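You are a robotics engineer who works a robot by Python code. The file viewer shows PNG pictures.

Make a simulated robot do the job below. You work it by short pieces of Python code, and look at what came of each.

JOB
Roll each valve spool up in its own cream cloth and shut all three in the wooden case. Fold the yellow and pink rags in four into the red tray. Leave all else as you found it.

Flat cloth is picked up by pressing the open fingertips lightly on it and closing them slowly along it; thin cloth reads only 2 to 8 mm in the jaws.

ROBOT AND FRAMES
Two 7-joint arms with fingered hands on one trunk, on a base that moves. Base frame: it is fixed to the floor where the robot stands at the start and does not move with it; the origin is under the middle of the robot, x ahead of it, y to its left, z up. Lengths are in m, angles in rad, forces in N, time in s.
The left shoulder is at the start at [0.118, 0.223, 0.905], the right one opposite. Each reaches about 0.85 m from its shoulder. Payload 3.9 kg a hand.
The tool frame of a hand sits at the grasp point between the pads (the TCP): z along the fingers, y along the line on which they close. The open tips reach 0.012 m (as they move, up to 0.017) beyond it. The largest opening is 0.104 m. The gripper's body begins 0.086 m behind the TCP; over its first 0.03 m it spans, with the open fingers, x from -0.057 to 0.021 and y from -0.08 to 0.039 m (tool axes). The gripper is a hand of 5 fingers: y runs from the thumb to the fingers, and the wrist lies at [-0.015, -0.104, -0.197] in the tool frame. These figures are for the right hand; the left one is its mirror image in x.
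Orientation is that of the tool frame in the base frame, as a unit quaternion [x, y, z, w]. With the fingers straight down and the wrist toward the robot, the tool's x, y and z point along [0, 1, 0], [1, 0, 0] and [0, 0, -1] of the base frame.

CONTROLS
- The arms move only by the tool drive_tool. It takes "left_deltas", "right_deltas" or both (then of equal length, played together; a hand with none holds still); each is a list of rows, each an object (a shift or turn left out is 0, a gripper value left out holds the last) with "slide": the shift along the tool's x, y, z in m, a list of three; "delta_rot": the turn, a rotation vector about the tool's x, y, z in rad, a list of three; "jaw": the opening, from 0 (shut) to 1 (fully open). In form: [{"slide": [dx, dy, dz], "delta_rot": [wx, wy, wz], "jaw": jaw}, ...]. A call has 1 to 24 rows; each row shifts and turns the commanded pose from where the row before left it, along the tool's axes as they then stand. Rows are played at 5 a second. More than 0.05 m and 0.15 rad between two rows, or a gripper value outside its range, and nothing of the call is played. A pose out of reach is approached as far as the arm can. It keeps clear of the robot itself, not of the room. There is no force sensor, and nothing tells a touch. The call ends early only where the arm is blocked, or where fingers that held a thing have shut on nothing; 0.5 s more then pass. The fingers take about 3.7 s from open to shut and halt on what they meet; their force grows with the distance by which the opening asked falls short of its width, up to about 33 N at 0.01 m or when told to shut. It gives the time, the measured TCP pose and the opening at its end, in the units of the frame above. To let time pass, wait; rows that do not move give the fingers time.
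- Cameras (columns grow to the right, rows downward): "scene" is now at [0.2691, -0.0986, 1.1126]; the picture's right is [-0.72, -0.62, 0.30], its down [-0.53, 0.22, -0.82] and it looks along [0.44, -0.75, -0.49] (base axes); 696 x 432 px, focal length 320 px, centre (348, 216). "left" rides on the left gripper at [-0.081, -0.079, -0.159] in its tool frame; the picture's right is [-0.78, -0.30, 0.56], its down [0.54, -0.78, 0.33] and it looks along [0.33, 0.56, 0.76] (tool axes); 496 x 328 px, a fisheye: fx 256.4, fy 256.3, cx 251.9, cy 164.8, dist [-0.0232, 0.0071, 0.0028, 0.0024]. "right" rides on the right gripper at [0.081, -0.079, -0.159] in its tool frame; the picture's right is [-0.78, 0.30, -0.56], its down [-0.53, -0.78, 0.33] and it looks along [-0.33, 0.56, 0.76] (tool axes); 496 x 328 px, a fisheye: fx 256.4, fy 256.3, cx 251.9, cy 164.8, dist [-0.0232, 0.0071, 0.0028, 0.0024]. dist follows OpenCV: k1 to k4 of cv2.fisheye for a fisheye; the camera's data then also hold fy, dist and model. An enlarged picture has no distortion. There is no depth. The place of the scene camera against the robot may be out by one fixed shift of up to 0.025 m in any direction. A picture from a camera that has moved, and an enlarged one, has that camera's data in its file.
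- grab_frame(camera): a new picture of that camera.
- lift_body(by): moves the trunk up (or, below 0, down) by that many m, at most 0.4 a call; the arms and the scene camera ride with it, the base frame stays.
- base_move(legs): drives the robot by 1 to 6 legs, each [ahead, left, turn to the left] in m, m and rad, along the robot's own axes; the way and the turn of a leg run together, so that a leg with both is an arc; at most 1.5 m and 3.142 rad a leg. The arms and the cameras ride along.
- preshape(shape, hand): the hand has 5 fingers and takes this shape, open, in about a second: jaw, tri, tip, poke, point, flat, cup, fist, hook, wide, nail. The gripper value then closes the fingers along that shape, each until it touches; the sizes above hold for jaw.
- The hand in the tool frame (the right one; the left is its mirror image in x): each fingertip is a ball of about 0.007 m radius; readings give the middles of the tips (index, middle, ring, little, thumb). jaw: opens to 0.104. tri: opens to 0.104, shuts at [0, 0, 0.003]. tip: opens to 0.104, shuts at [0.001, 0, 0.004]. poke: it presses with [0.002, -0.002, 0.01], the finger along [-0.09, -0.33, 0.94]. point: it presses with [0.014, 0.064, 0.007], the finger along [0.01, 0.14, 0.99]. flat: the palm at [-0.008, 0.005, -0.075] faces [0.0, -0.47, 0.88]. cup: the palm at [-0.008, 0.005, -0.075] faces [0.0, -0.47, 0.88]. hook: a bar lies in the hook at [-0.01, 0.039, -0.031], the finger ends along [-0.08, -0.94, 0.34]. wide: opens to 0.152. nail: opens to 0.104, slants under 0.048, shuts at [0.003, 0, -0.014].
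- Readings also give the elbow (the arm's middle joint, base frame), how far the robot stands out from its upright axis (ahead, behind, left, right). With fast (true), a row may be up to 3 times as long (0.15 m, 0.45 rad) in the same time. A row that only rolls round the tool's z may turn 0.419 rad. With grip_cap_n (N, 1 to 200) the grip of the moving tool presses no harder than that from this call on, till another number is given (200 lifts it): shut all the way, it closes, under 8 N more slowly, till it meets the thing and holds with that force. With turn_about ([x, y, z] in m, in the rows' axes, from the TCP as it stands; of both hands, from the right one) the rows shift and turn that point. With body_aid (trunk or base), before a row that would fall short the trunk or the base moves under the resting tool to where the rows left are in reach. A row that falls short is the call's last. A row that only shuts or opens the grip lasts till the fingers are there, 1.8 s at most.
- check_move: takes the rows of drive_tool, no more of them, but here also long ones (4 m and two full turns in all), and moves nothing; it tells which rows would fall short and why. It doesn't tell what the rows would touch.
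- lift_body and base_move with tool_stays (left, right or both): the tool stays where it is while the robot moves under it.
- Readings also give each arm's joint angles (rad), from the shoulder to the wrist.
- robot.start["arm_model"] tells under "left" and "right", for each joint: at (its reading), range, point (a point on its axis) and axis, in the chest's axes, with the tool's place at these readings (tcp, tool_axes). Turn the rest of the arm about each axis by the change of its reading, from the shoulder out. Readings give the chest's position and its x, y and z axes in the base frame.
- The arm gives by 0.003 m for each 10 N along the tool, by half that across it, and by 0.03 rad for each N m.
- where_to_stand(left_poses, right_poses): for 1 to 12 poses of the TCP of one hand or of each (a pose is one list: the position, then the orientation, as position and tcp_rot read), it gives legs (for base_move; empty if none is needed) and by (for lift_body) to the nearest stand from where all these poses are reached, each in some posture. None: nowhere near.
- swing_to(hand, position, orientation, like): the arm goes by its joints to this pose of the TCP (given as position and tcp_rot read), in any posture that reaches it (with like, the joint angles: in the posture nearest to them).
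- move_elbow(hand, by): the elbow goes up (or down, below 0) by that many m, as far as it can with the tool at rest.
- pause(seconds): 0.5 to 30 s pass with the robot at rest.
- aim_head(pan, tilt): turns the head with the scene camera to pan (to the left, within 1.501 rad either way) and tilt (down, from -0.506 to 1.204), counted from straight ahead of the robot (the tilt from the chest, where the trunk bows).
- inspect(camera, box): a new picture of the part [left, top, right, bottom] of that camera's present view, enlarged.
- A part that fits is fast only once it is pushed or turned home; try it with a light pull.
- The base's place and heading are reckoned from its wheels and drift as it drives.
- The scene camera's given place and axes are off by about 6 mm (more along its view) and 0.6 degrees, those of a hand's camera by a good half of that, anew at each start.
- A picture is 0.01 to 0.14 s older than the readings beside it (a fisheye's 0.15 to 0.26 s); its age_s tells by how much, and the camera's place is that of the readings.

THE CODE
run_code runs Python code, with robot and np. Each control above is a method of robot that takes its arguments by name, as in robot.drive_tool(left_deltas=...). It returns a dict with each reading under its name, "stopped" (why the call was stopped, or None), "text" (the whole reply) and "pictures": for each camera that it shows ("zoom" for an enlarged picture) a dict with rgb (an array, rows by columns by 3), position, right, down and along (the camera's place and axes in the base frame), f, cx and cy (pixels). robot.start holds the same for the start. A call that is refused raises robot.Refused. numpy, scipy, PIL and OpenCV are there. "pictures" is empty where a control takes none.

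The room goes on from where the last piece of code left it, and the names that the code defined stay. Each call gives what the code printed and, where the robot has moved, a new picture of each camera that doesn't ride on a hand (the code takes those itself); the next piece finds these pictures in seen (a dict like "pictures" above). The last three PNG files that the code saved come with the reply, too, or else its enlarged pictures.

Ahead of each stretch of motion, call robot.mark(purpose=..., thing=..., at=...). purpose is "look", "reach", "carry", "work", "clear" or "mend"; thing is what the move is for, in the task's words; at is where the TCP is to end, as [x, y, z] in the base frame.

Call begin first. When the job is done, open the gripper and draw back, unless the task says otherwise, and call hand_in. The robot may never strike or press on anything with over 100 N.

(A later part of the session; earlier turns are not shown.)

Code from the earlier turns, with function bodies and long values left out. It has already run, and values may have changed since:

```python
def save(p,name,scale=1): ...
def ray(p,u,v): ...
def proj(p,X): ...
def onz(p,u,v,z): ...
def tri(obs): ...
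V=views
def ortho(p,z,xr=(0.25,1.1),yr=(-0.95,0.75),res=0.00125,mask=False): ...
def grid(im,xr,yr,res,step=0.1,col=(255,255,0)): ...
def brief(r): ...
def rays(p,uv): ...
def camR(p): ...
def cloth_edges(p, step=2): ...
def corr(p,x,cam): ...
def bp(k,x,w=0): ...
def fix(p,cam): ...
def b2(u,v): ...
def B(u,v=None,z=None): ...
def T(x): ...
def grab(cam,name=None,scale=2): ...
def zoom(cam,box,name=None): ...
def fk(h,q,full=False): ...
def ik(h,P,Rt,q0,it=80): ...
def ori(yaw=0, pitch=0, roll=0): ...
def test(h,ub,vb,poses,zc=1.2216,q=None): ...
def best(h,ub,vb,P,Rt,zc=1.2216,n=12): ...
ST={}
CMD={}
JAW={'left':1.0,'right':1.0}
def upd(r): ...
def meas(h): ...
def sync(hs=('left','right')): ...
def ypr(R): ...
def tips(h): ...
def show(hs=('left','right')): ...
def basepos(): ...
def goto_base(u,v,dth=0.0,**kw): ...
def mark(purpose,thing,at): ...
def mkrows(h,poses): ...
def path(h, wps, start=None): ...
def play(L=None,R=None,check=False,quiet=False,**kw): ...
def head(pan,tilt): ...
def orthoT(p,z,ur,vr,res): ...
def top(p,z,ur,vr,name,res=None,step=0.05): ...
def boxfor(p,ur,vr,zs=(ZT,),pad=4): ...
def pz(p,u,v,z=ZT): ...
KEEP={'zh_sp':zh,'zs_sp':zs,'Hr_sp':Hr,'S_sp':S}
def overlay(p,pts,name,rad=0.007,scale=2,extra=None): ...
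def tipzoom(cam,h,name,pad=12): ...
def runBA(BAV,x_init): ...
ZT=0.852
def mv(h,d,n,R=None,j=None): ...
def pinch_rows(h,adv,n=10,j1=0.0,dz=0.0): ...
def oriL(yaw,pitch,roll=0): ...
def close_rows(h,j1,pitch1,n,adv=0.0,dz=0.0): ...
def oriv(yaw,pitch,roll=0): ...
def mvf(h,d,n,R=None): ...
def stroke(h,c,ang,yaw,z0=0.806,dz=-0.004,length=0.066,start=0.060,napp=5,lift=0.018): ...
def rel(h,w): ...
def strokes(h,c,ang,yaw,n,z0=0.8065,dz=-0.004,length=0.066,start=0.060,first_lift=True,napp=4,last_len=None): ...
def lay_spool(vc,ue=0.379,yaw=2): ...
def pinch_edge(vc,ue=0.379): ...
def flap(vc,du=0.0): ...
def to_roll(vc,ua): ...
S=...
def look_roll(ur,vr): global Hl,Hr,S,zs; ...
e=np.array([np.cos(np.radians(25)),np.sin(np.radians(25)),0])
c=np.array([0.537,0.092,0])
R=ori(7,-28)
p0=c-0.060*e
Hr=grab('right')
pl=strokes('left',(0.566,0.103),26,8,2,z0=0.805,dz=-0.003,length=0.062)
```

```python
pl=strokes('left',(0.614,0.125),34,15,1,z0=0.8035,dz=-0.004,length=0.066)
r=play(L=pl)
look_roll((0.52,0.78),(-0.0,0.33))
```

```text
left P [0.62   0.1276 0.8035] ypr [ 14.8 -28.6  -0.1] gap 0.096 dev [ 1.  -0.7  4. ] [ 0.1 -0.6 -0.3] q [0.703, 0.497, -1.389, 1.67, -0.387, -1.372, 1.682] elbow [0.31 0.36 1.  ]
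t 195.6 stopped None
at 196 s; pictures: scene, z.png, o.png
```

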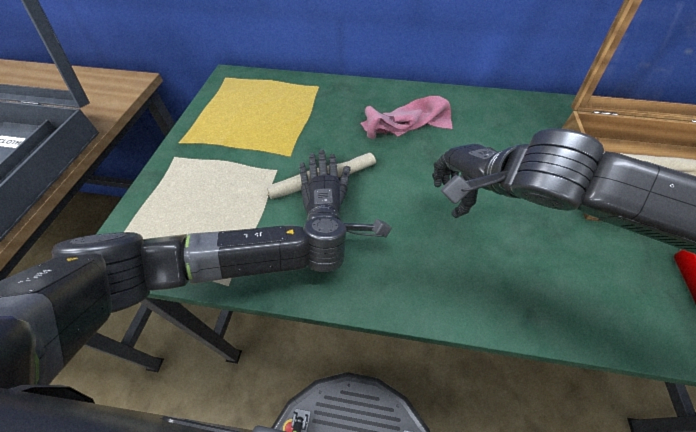

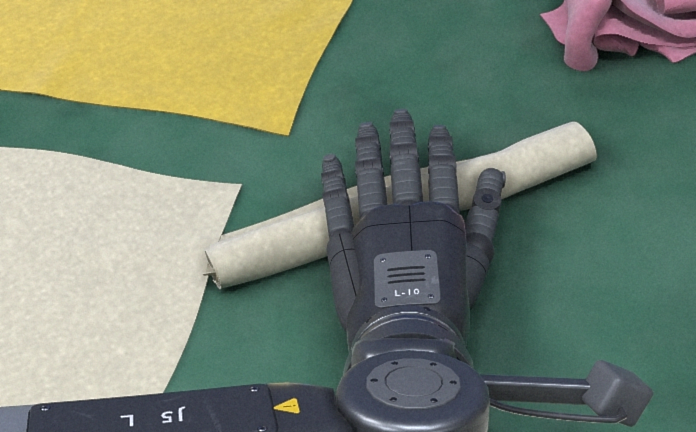

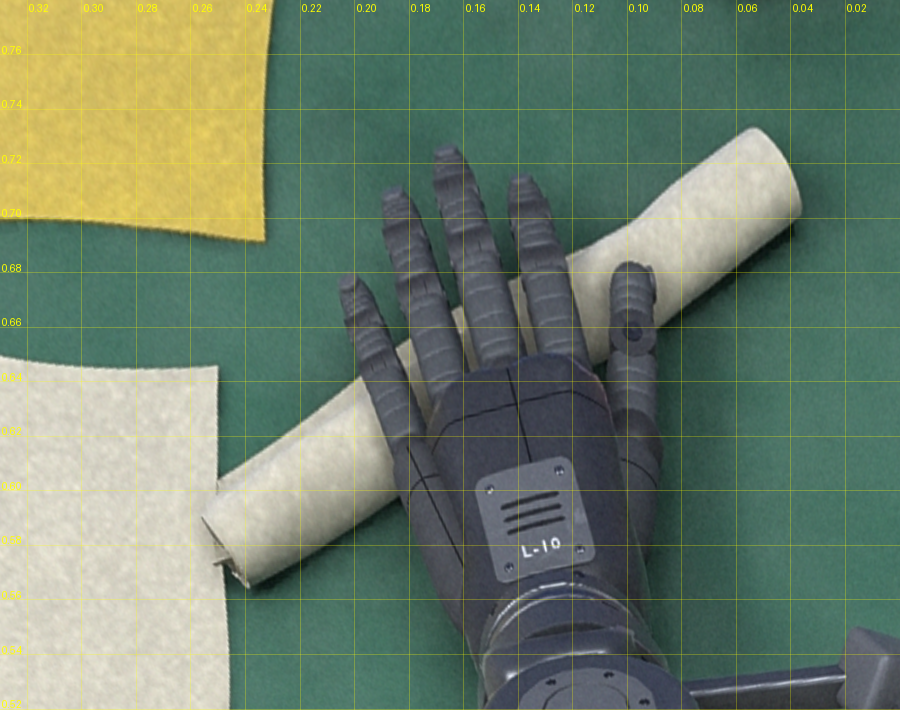

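```python
def take_roll(c,ang,vb):
    mark('reach','rolled spool',(c[0],c[1],0.8645))
    P=CMD['left'][0]
    pl=rel('left',[(P+[-0.008,-0.004,0.035],None,None,3),((0.53,vb+0.25,0.92),ori(0,-18),None,6),((0.47,vb+0.36,0.97),ori(-15,-5),None,8)])
    Pr=CMD['right'][0]
    pr=path('right',[(Pr+[0.005,0.005,0],None,0.5,4),((c[0]-0.03,c[1]-0.08,0.935),ori(ang-3,-3),0.5,7),((c[0],c[1],0.90),ori(ang,-2),0.5,6)])
    r=play(L=pl,R=pr,check=True)
    if 'every row' in r['text']: play(L=pl,R=pr)
take_roll((0.643,0.146),34.3,0.0)
Hr=grab('right','hr.png');top(Hr,0.864,(0.52,0.78),(0.01,0.29),'o.png',step=0.02)
```

```text
left rows 17 max step 0.036 rot 0.069
right rows 17 max step 0.032 rot 0.022
every row is in reach
left fingertips at the last pose, as now bent (base frame): [[0.503, 0.4, 0.999], [0.519, 0.421, 0.999], [0.514, 0.444, 1.002], [0.494, 0.469, 1.012], [0.462, 0.377, 1.021]]
right fingertips at the last pose, as now bent (base frame): [[0.635, 0.261, 0.897], [0.647, 0.249, 0.897], [0.658, 0.237, 0.901], [0.67, 0.227, 0.913], [0.591, 0.213, 0.896]]
left P [0.4705 0.3606 0.9693] ypr [-15.2  -5.2  -0.2] gap 0.096 dev [ 0.5  0.6 -0.7] [-0.2 -0.2 -0.2] q [0.911, 1.698, -1.194, 2.255, 1.068, -0.62, 0.559] elbow [0.1  0.55 1.24]
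right P [0.6423 0.1465 0.9003] ypr [34.3 -1.8 -0.1] gap 0.0508 dev [-0.7  0.5  0.3] [-0.2  0.1 -0. ] q [1.25, -0.003, -1.485, 1.185, 0.799, -0.974, 0.724] elbow [ 0.43 -0.2   1.12]
t 200.3 stopped None
at 200 s; pictures: scene, hr.png, o.png
```

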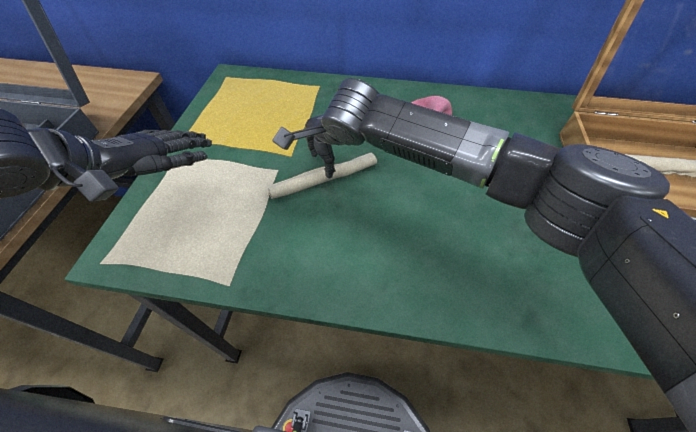

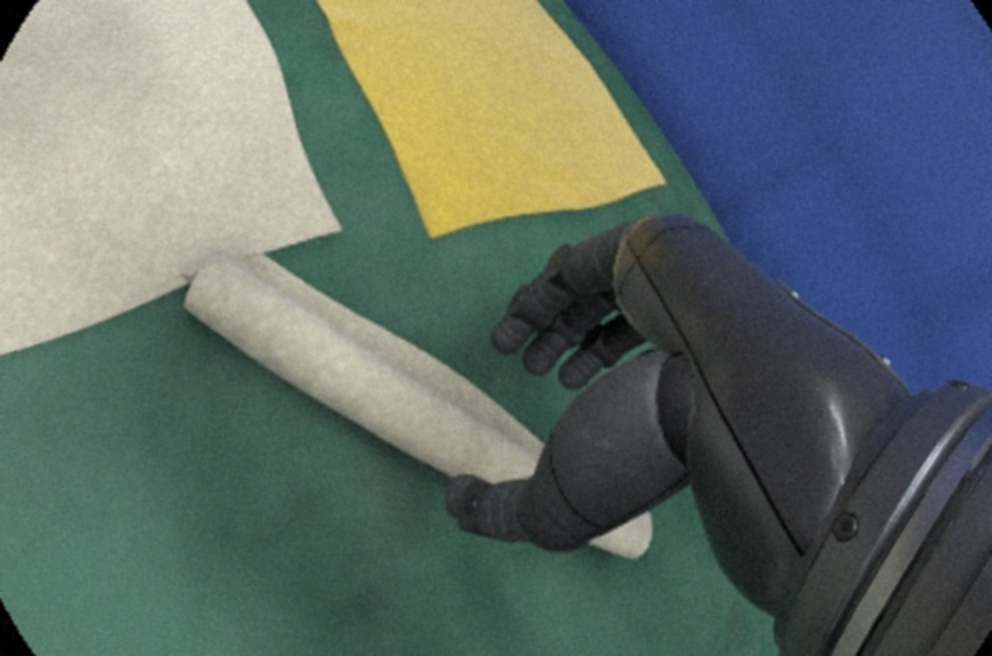

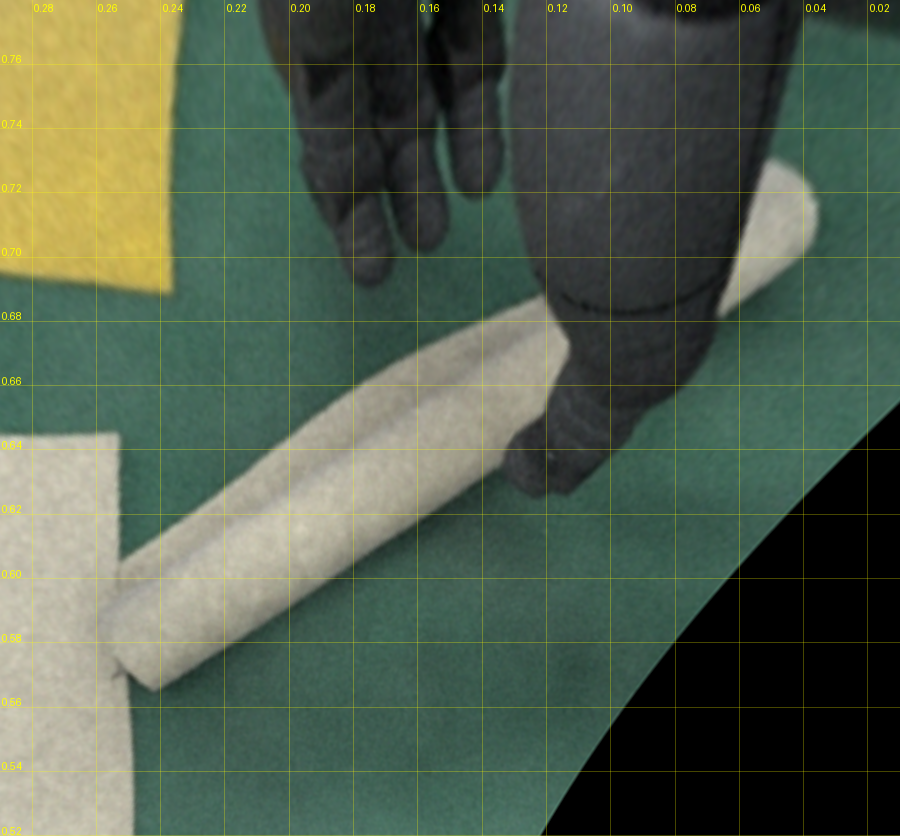

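```python
def grip_roll(c,ang):
    sync(['right'])
    play(R=path('right',[((c[0],c[1],0.8645),ori(ang,-2),0.5,5)]))
    P,Rr=CMD['right']
    play(R=[(P,Rr,j) for j in (0.43,0.36,0.29,0.22,0.15,0.10,0.08)],grip_cap_n=12)
grip_roll((0.643,0.147),34)
mark('carry','second rolled spool into the wooden case',(0.725,-0.56,0.873))
P=CMD['right'][0]
r=play(R=path('right',[(P+[0.004,-0.025,0.008],None,0.05,3),(P+[0.004,-0.06,0.06],None,0.05,4),((0.66,-0.05,0.985),ori(22,-4),0.05,6)]))
print(ST['right_fingertips'])
Hr=grab('right','hr.png');Hl=grab('left')
S=grab('scene');zs=zoom('scene',boxfor(S,(0.56,0.76),(-0.2,0.12),(0.92,1.0)),'z.png')
```

```text
right P [0.6429 0.1471 0.8637] ypr [33.9 -2.4  0. ] gap 0.0508 dev [-0.1  0.1 -0.8] [ 0.2 -0.3 -0.1] q [1.185, -0.017, -1.504, 1.129, 0.738, -0.906, 0.737] elbow [ 0.42 -0.2   1.1 ]
t 201.7 stopped None
right P [0.6431 0.1469 0.8644] ypr [33.9 -2.4  0. ] gap 0.0232 dev [ 0.1 -0.1 -0.1] [ 0.2 -0.3 -0.1] q [1.187, -0.019, -1.504, 1.127, 0.738, -0.906, 0.735] elbow [ 0.42 -0.2   1.1 ]
t 204.5 stopped None
right P [ 0.6598 -0.0508  0.984 ] ypr [22.  -4.   0.2] gap 0.0226 dev [-0.2 -0.8 -1. ] [0.2 0.1 0. ] q [1.339, 0.527, -1.384, 1.658, 0.867, -1.119, 0.817] elbow [ 0.4  -0.37  1.16]
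t 207.5 stopped None
[[0.0058, 0.0186, 0.0039], [-0.0097, 0.018, 0.003], [-0.0281, 0.0153, 0.0002], [-0.0424, 0.0152, -0.0117], [0.0012, -0.0166, 0.003]]
at 209 s; pictures: scene, hr.png, z.png
```

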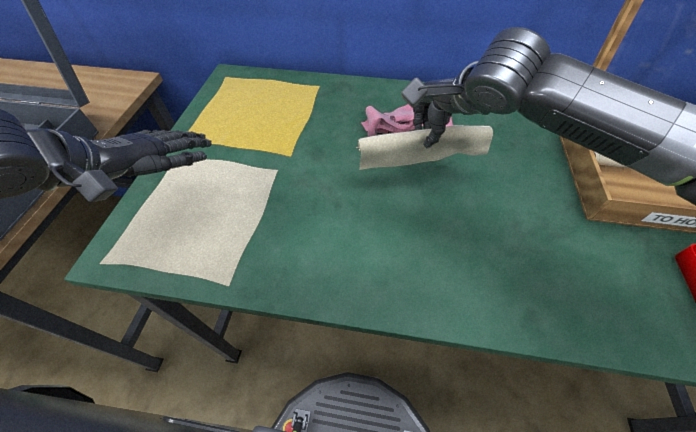

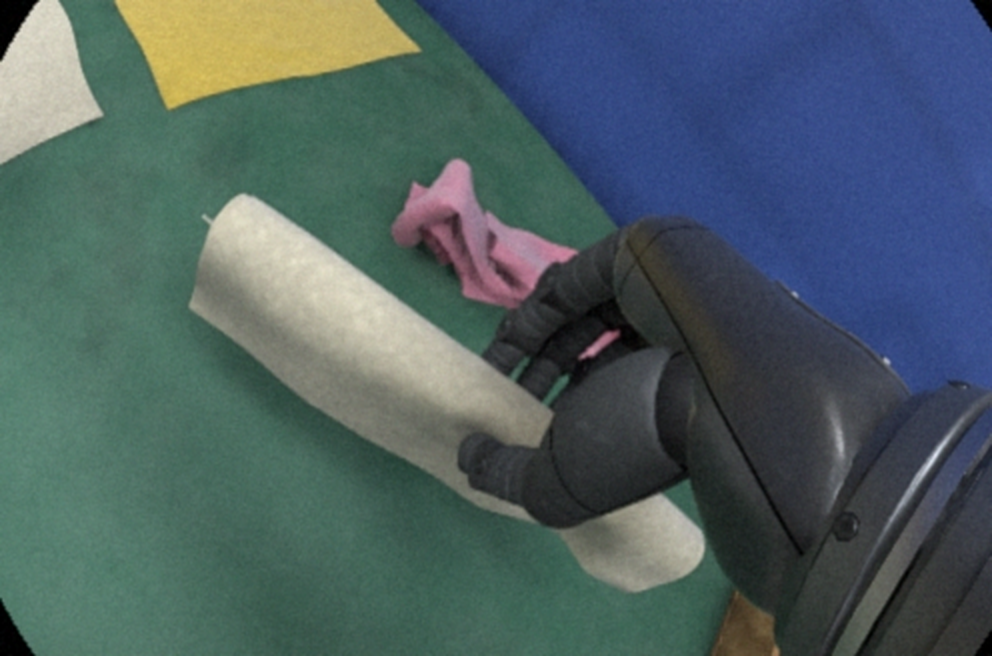

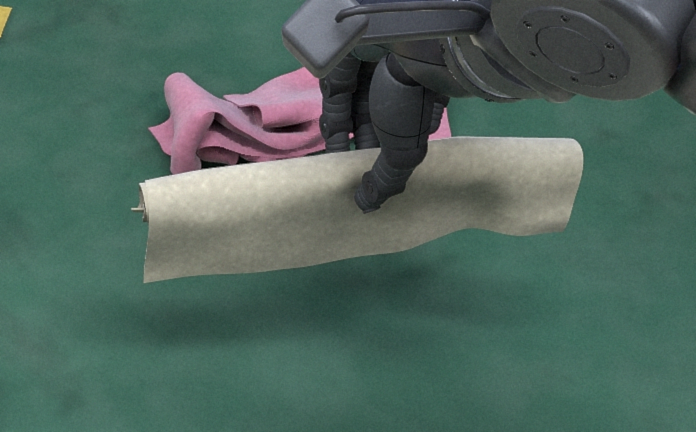

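```python
KEEP['S_left_table']=S
r=goto_base(0.12,-0.35)
head(-0.45,0.85)
S=grab('scene');Hr=grab('right','hr.png')
top(S,0.92,(0.56,0.92),(-0.80,-0.34),'o.png',step=0.02)
zs=zoom('scene',boxfor(S,(0.40,0.64),(-0.98,-0.72))); top(zs,0.878,(0.40,0.64),(-0.98,-0.72),'o2.png',step=0.02)
show()
```

```text
base (array([ 0.126 , -0.3557]), 0.015000000000000013) None
left P [0.4891 0.0108 0.9688] ypr [-14.3  -5.2  -0.2] gap 0.096 dev [ 0.1  0.2 -0.1] [0. 0. 0.] q [0.909, 1.7, -1.194, 2.253, 1.072, -0.614, 0.553] elbow [0.12 0.19 1.24]
right P [ 0.6852 -0.3971  0.9839] ypr [23.  -4.   0.1] gap 0.0226 dev [-0.1  0.3 -0.1] [0. 0. 0.] q [1.339, 0.527, -1.386, 1.66, 0.867, -1.119, 0.817] elbow [ 0.43 -0.72  1.16]
t 226.5 stopped None
at 228 s; pictures: scene, hr.png, o.png, o2.png
```

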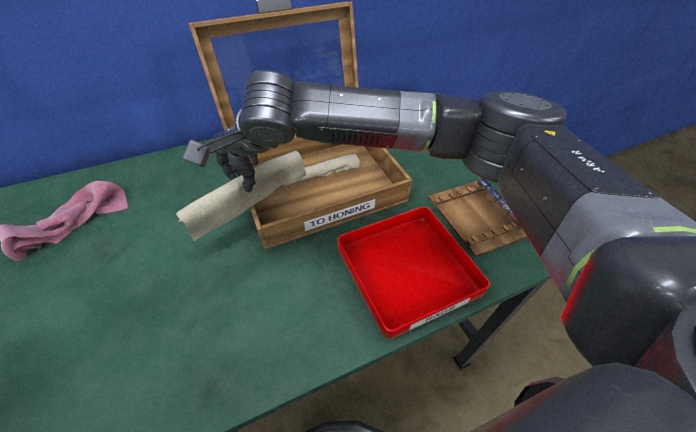

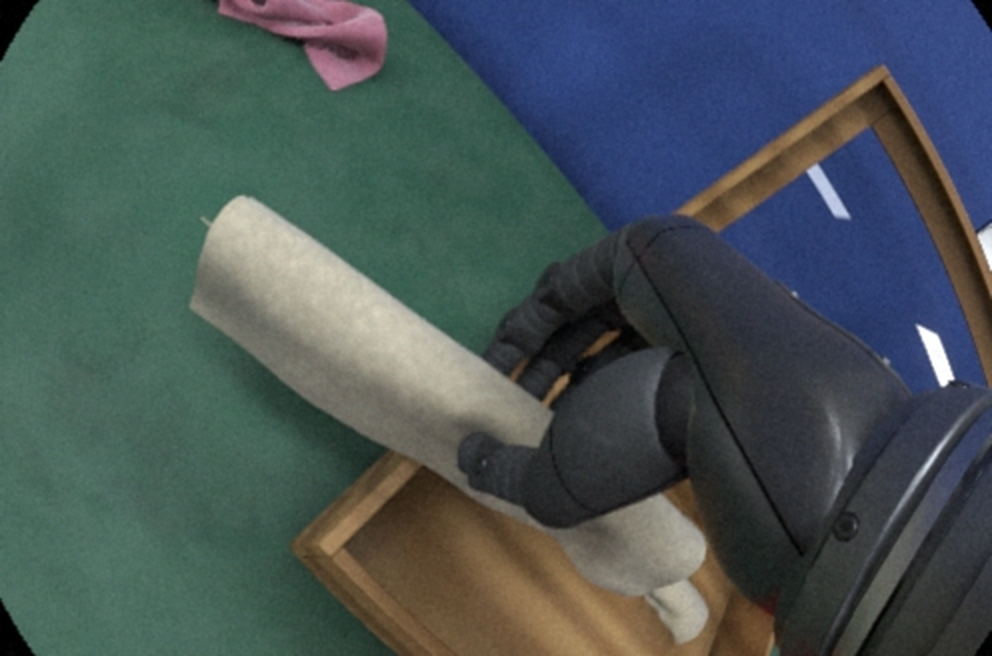

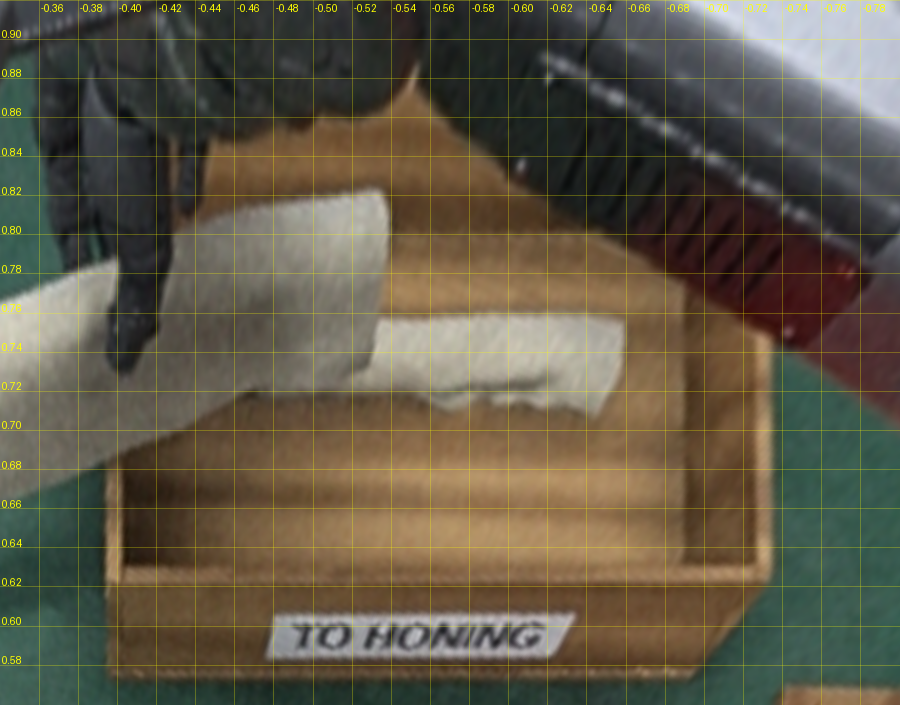

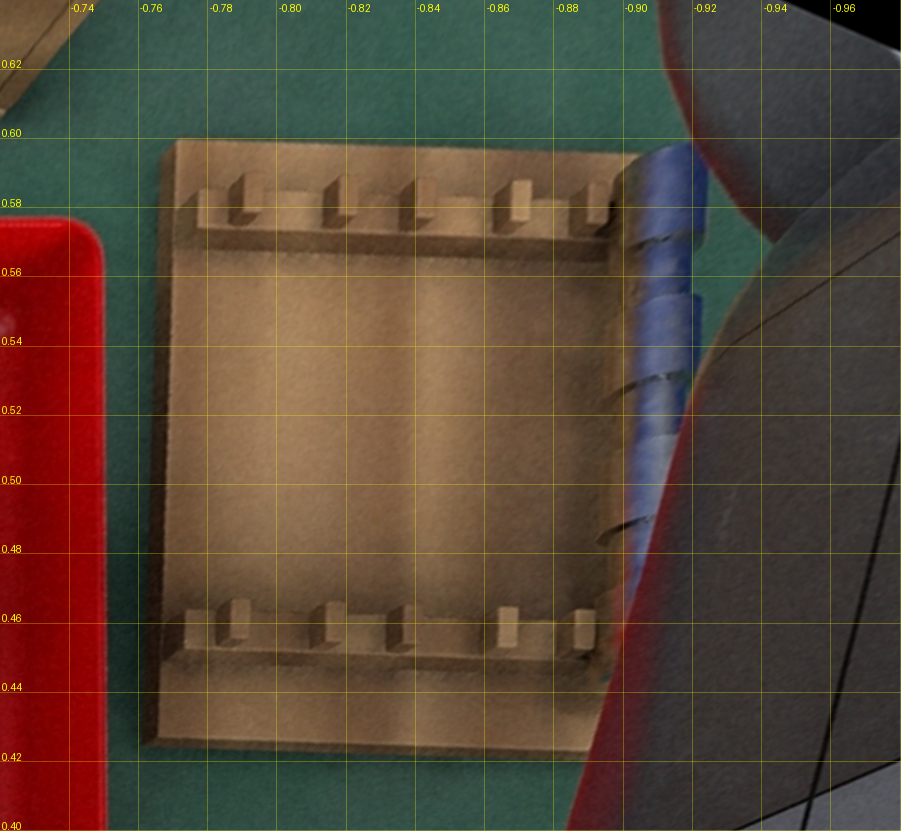

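```python
pr=path('right',[((0.745,-0.55,0.975),ori(8,-5),0.05,7),((0.756,-0.561,0.925),ori(6,-5),0.05,5)])
r=play(R=pr)
Hr=grab('right','hr.png')
top(Hr,0.925,(0.60,0.92),(-0.76,-0.36),'o.png',step=0.02)
S=grab('scene');zs=zoom('scene',boxfor(S,(0.62,0.88),(-0.74,-0.39),(0.85,0.92)),'z.png')
```

```text
right P [ 0.756  -0.5607  0.925 ] ypr [ 5.9 -4.9 -0.1] gap 0.0223 dev [0.  0.3 0. ] [-0.1  0.1 -0.1] q [1.232, 0.703, -1.358, 1.426, 0.815, -0.942, 0.789] elbow [ 0.4  -0.77  1.14]
t 233.7 stopped None
at 234 s; pictures: scene, hr.png, o.png, z.png
```

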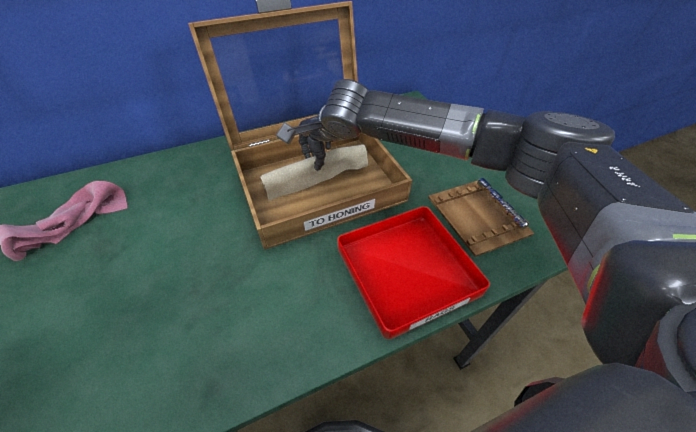

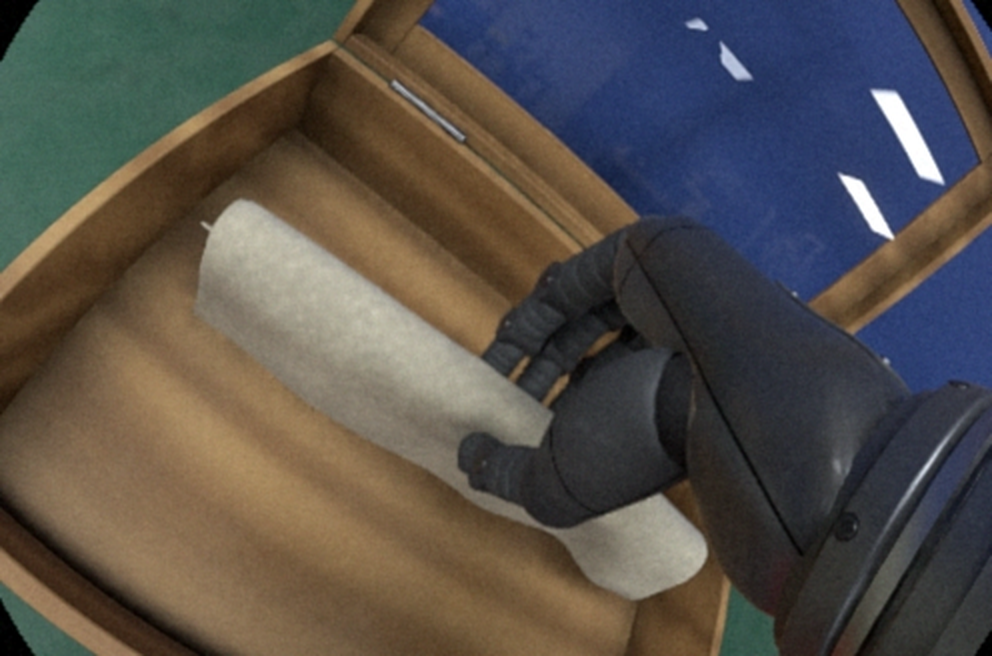

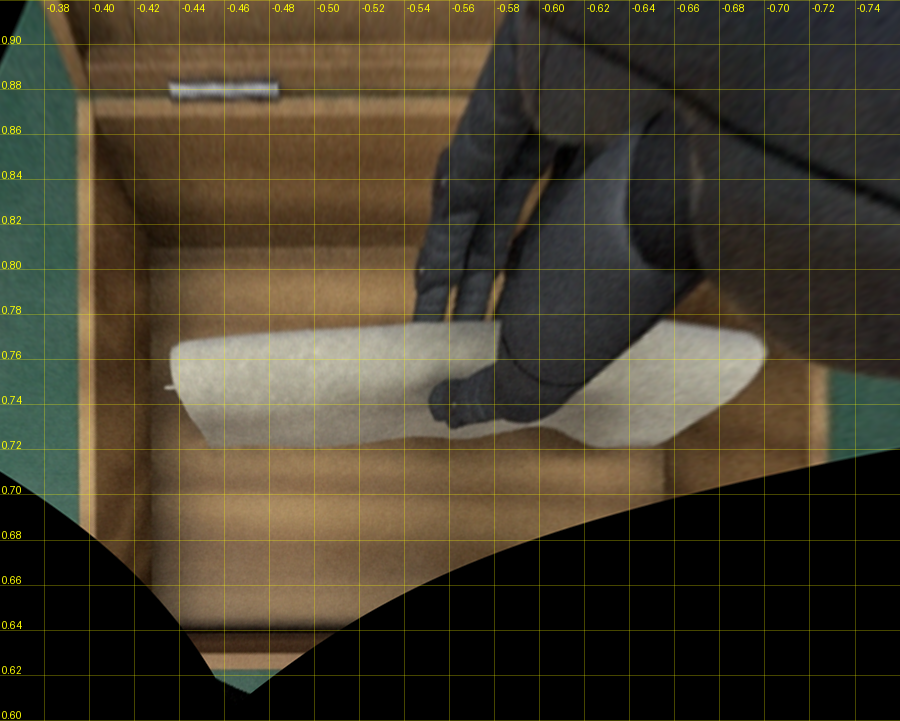

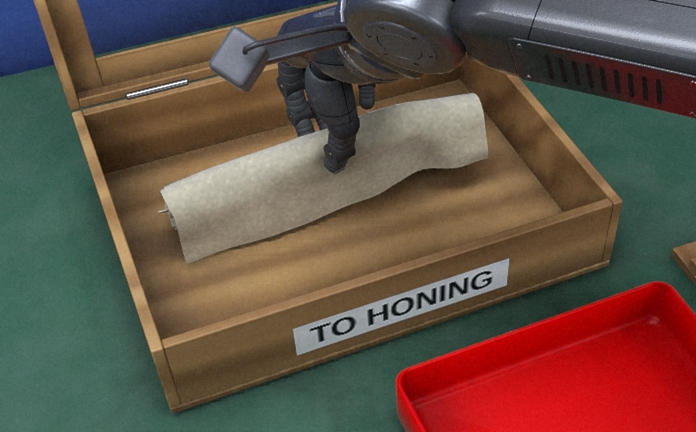

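```python
pr=path('right',[((0.756,-0.561,0.916),ori(5,-5),0.05,2),((0.738,-0.561,0.897),ori(5,-4),0.05,3),((0.722,-0.561,0.874),ori(5,-3),0.05,4)])
r=play(R=pr)
mark('clear','second rolled spool',(0.715,-0.57,0.97))
pr=path('right',[((0.721,-0.561,0.874),ori(4,-3),0.34,6),((0.72,-0.561,0.886),ori(4,-3),0.40,2),((0.715,-0.57,0.97),ori(8,-3),0.40,6)])
r=play(R=pr)
Hr=grab('right','hr.png')
S=grab('scene');zs=zoom('scene',boxfor(S,(0.62,0.88),(-0.74,-0.39),(0.85,0.92)),'z.png')
zs=zoom('scene',boxfor(S,(0.40,0.64),(-0.98,-0.72))); top(zs,0.878,(0.40,0.64),(-0.98,-0.72),'o2.png',step=0.02)
```

```text
right P [ 0.722  -0.5605  0.8753] ypr [ 4.9 -2.9 -0. ] gap 0.0226 dev [-0.   0.5  1.3] [-0.   0.1 -0.1] q [1.147, 0.737, -1.396, 1.497, 0.726, -0.922, 0.902] elbow [ 0.38 -0.78  1.12]
t 236.3 stopped None
right P [ 0.7141 -0.5699  0.9702] ypr [ 7.9 -3.1 -0.1] gap 0.0403 dev [-0.9  0.1  0.2] [-0.1 -0.1 -0.1] q [1.293, 0.827, -1.344, 1.63, 0.906, -1.056, 0.78] elbow [ 0.38 -0.8   1.16]
t 239.6 stopped None
at 240 s; pictures: scene, hr.png, z.png, o2.png
```

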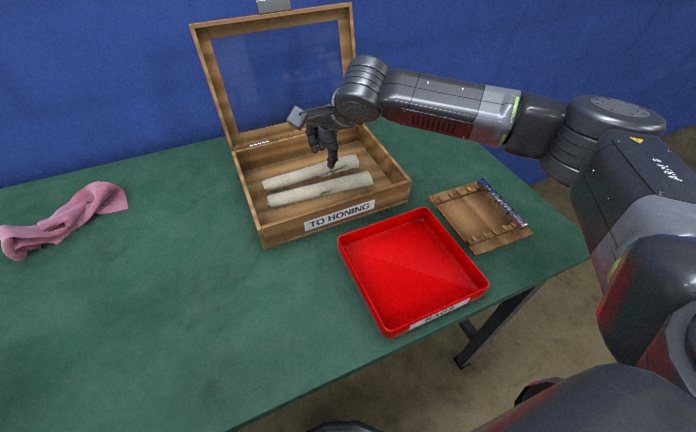

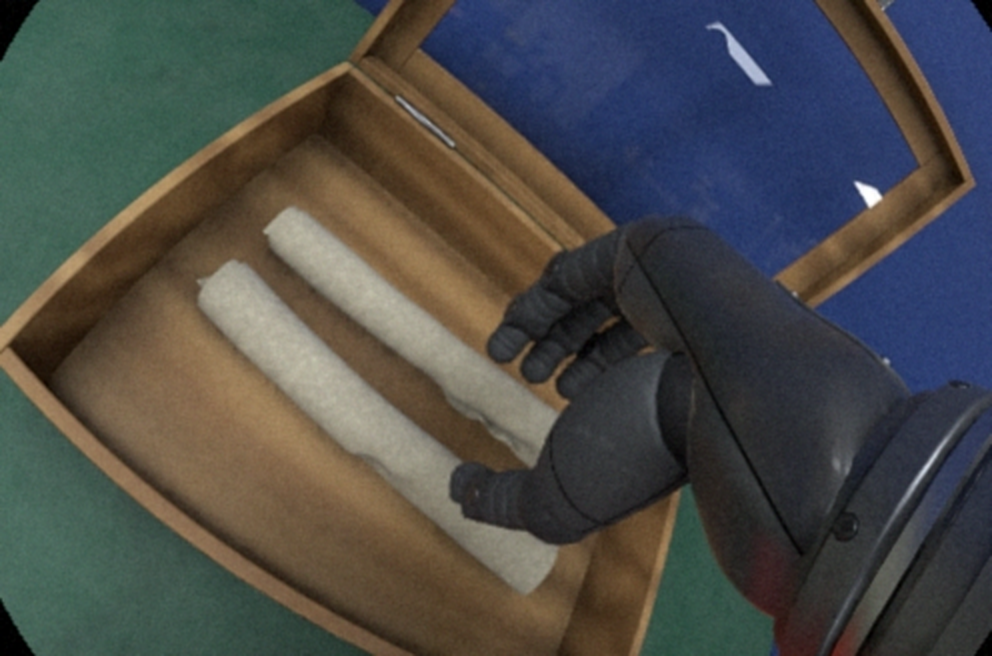

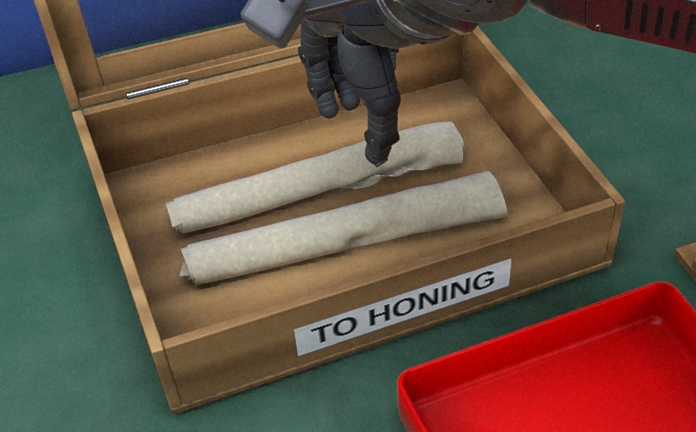

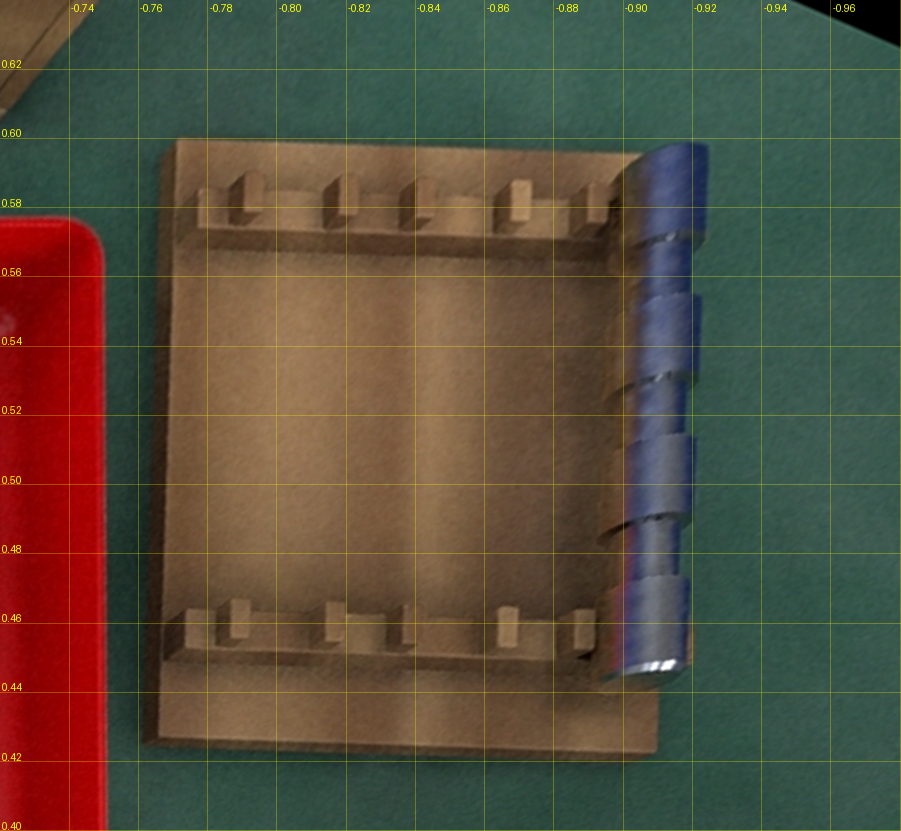

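```python
sync(['right'])
mark('reach','third valve spool',(0.5165,-0.908,0.876))
pr=path('right',[((0.60,-0.77,0.975),ori(55),0.36,9),((0.5165,-0.908,0.92),ori(88.3),0.36,9),((0.5165,-0.908,0.877),ori(88.3),0.36,5)])
r=play(R=pr)
P,Rr=meas('right'); d=np.array([0.5168,-0.908,0.876])-P; print(d)
P,Rr=CMD['right']
r=play(R=[(P+d,Rr,j) for j in (0.28,0.2,0.12,0.05,0.05,0.05)],grip_cap_n=12)
print(ST['right_fingertips'])
mark('carry','third valve spool onto its cream cloth',(0.485,0.385,0.866))
r=play(R=mv('right',(0,0.005,0.055),6))
Hr=grab('right');zh=zoom('right',[140,60,370,290],'zh.png')
S=grab('scene');zs=zoom('scene',boxfor(S,(0.43,0.61),(-0.96,-0.80),(0.86,0.96)),'z.png')
save(KEEP['S_left_table'],'a.png',2)
```

```text
right P [ 0.5172 -0.9089  0.8756] ypr [88.5 -0.3 -0.1] gap 0.0377 dev [ 0.7 -0.9 -1.4] [ 0.3 -0.1  0.2] q [1.014, 1.182, -1.199, 0.764, 2.133, -1.597, -2.053] elbow [ 0.27 -0.87  1.15]
t 245.2 stopped None
[-0.0004  0.0009  0.0004]
right P [ 0.5169 -0.9072  0.8755] ypr [88.6 -0.3 -0.1] gap 0.0154 dev [ 0.8 -0.1 -1.9] [ 0.3 -0.1  0.3] q [1.011, 1.185, -1.197, 0.778, 2.135, -1.592, -2.047] elbow [ 0.27 -0.87  1.15]
t 247.3 stopped None
[[0.0064, 0.0127, 0.0038], [-0.0107, 0.0146, 0.0027], [-0.028, 0.0147, -0.0007], [-0.0427, 0.0121, -0.012], [-0.0004, -0.0147, 0.0029]]
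right P [ 0.5172 -0.9032  0.9303] ypr [88.5 -0.3 -0.2] gap 0.0157 dev [ 1.1 -1.2 -2.1] [ 0.3 -0.3  0.2] q [1.079, 1.262, -1.154, 0.909, 2.107, -1.651, -1.927] elbow [ 0.26 -0.88  1.17]
t 248.8 stopped None
at 249 s; pictures: scene, zh.png, z.png, a.png
```

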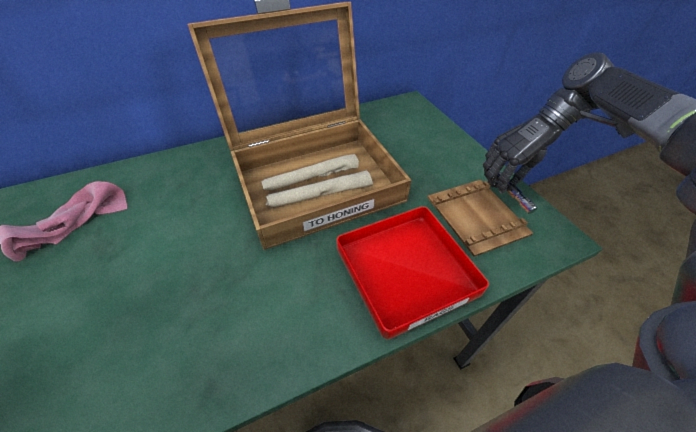

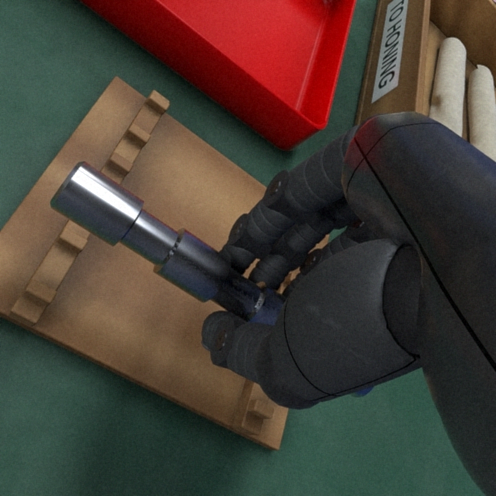

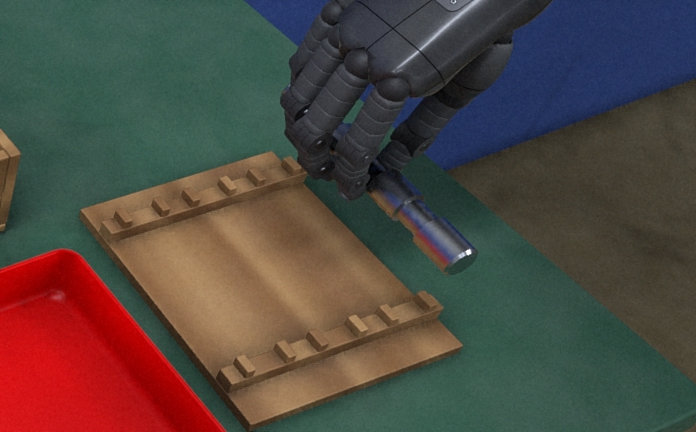

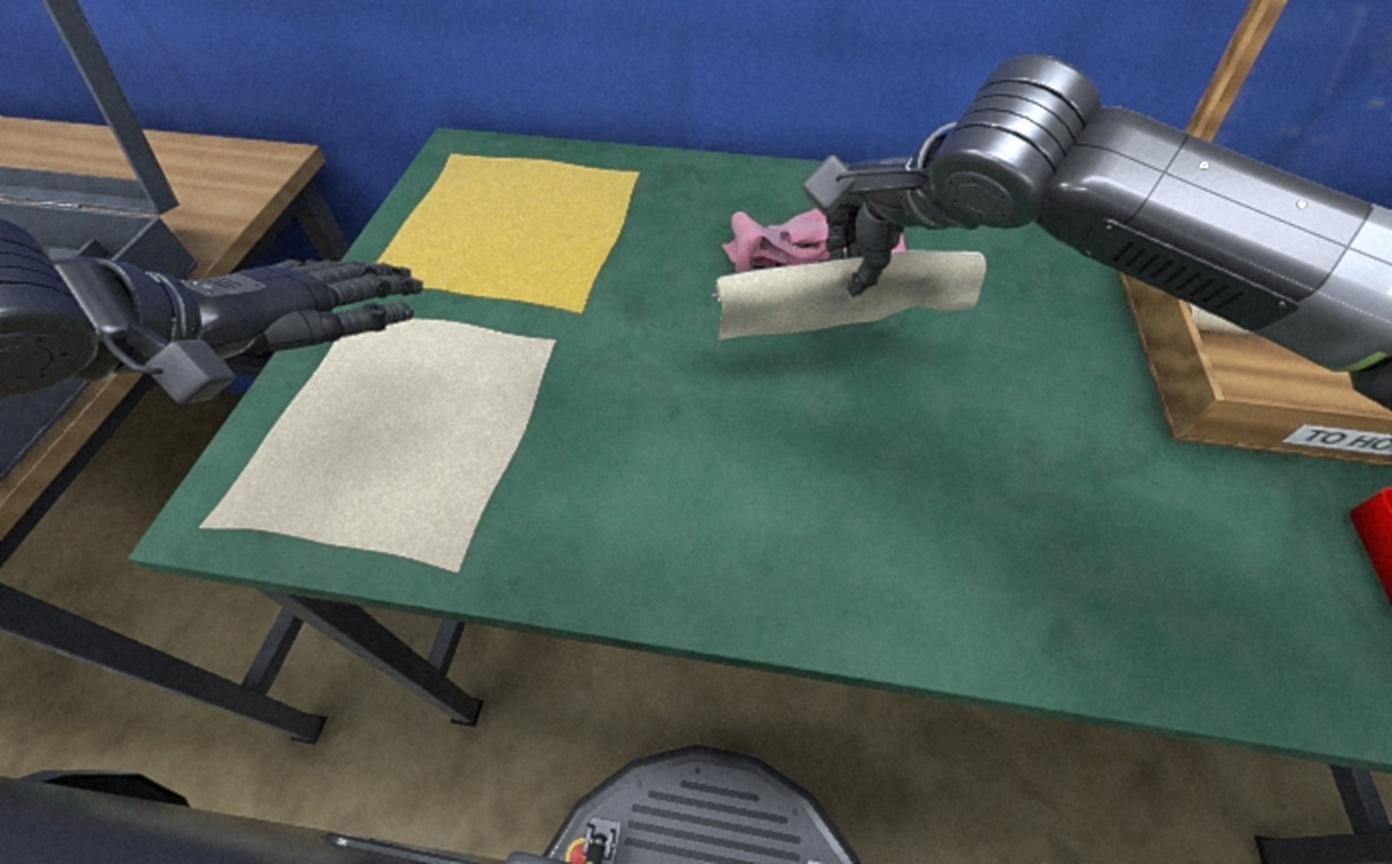

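```python
Sl=KEEP['S_left_table']
print('own leg',pz(Sl,232,361,0),pz(Sl,238,362,0),'other leg',pz(Sl,152,369,0),pz(Sl,162,359,0))
for z in (0.15,0.25): print('base',z,[pz(Sl,u,v,z)[:2] for u,v in((350,372),(312,381),(285,405),(390,382),(420,410))])
S1=fix(KEEP['S_c1']['raw'],'scene')
print('bench corner',[T(tri([(Sl,158,72),(S1,77,66)])[0])], T(tri([(Sl,158,72),(fix(V['left'],'scene'),334,105)])[0]))
print('own table corners',pz(Sl,65,279),pz(Sl,219,65))
zb=0.85
print('bench edge',pz(Sl,158,72,zb),pz(Sl,0,255,zb))
print('box',pz(Sl,97,132,zb),pz(Sl,0,240,zb))
```

```text
own leg [0.3638 0.5201 0.    ] [0.3642 0.495  0.    ] other leg [0.2838 0.8225 0.    ] [0.3247 0.8015 0.    ]
base 0.15 [array([0.3785, 0.0428]), array([0.3289, 0.168 ]), array([0.2442, 0.2405]), array([ 0.3701, -0.0986]), array([ 0.3036, -0.2039])]
base 0.25 [array([0.363 , 0.0405]), array([0.3175, 0.1556]), array([0.2396, 0.2222]), array([ 0.3553, -0.0895]), array([ 0.2942, -0.1862])]
bench corner [array([1.0373, 0.7729, 0.8131])] [1.0752 0.802  0.7881]
own table corners [0.3361 0.555  0.851 ] [1.043 0.556 0.851]
bench edge [0.9796 0.7221 0.85  ] [0.3602 0.7095 0.85  ]
box [0.706  0.7394 0.85  ] [0.3891 0.7351 0.85  ]
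at 249 s; pictures: none, as the robot has not moved
```

```python
sync(['right'])
pr=path('right',[((0.512,-0.82,0.968),ori(76),None,5),((0.51,-0.38,0.968),ori(16),None,12),((0.512,-0.255,0.96),ori(1),None,6)])
r=play(R=pr)
r=upd(robot.preshape(shape='jaw',hand='left')); JAW['left']=1.0
r=goto_base(0.10,0.275)
head(0.15,0.95)
show()
S=grab('scene');Hl=grab('left');Hr=grab('right','hr.png')
top(Hr,ZT,(0.32,0.72),(0.15,0.60),'o.png',step=0.02)
top(S,ZT,(0.32,0.72),(0.15,0.60),'o2.png',step=0.02)
```

```text
right P [ 0.5125 -0.2535  0.9594] ypr [1.3 0.3 0. ] gap 0.0159 dev [ 0.5  1.5 -0.6] [0.  0.3 0.3] q [1.215, 0.045, -1.452, 1.862, 0.586, -1.836, 1.602] elbow [ 0.45 -0.57  1.11]
t 254.3 stopped None
base (array([0.1027, 0.292 ]), 0.0040000000000000036) None
left P [0.4691 0.6561 0.9689] ypr [-15.   -5.2  -0.2] gap 0.0969 dev [ 0.1 -0.   0.1] [0. 0. 0.] q [0.911, 1.698, -1.194, 2.255, 1.068, -0.62, 0.559] elbow [0.1  0.84 1.24]
right P [0.4895 0.3913 0.9594] ypr [0.5 0.3 0. ] gap 0.0151 dev [0.  0.1 0. ] [0. 0. 0.] q [1.215, 0.045, -1.452, 1.862, 0.586, -1.836, 1.602] elbow [0.43 0.08 1.11]
t 261.6 stopped None
at 262 s; pictures: scene, hr.png, o.png, o2.png
```

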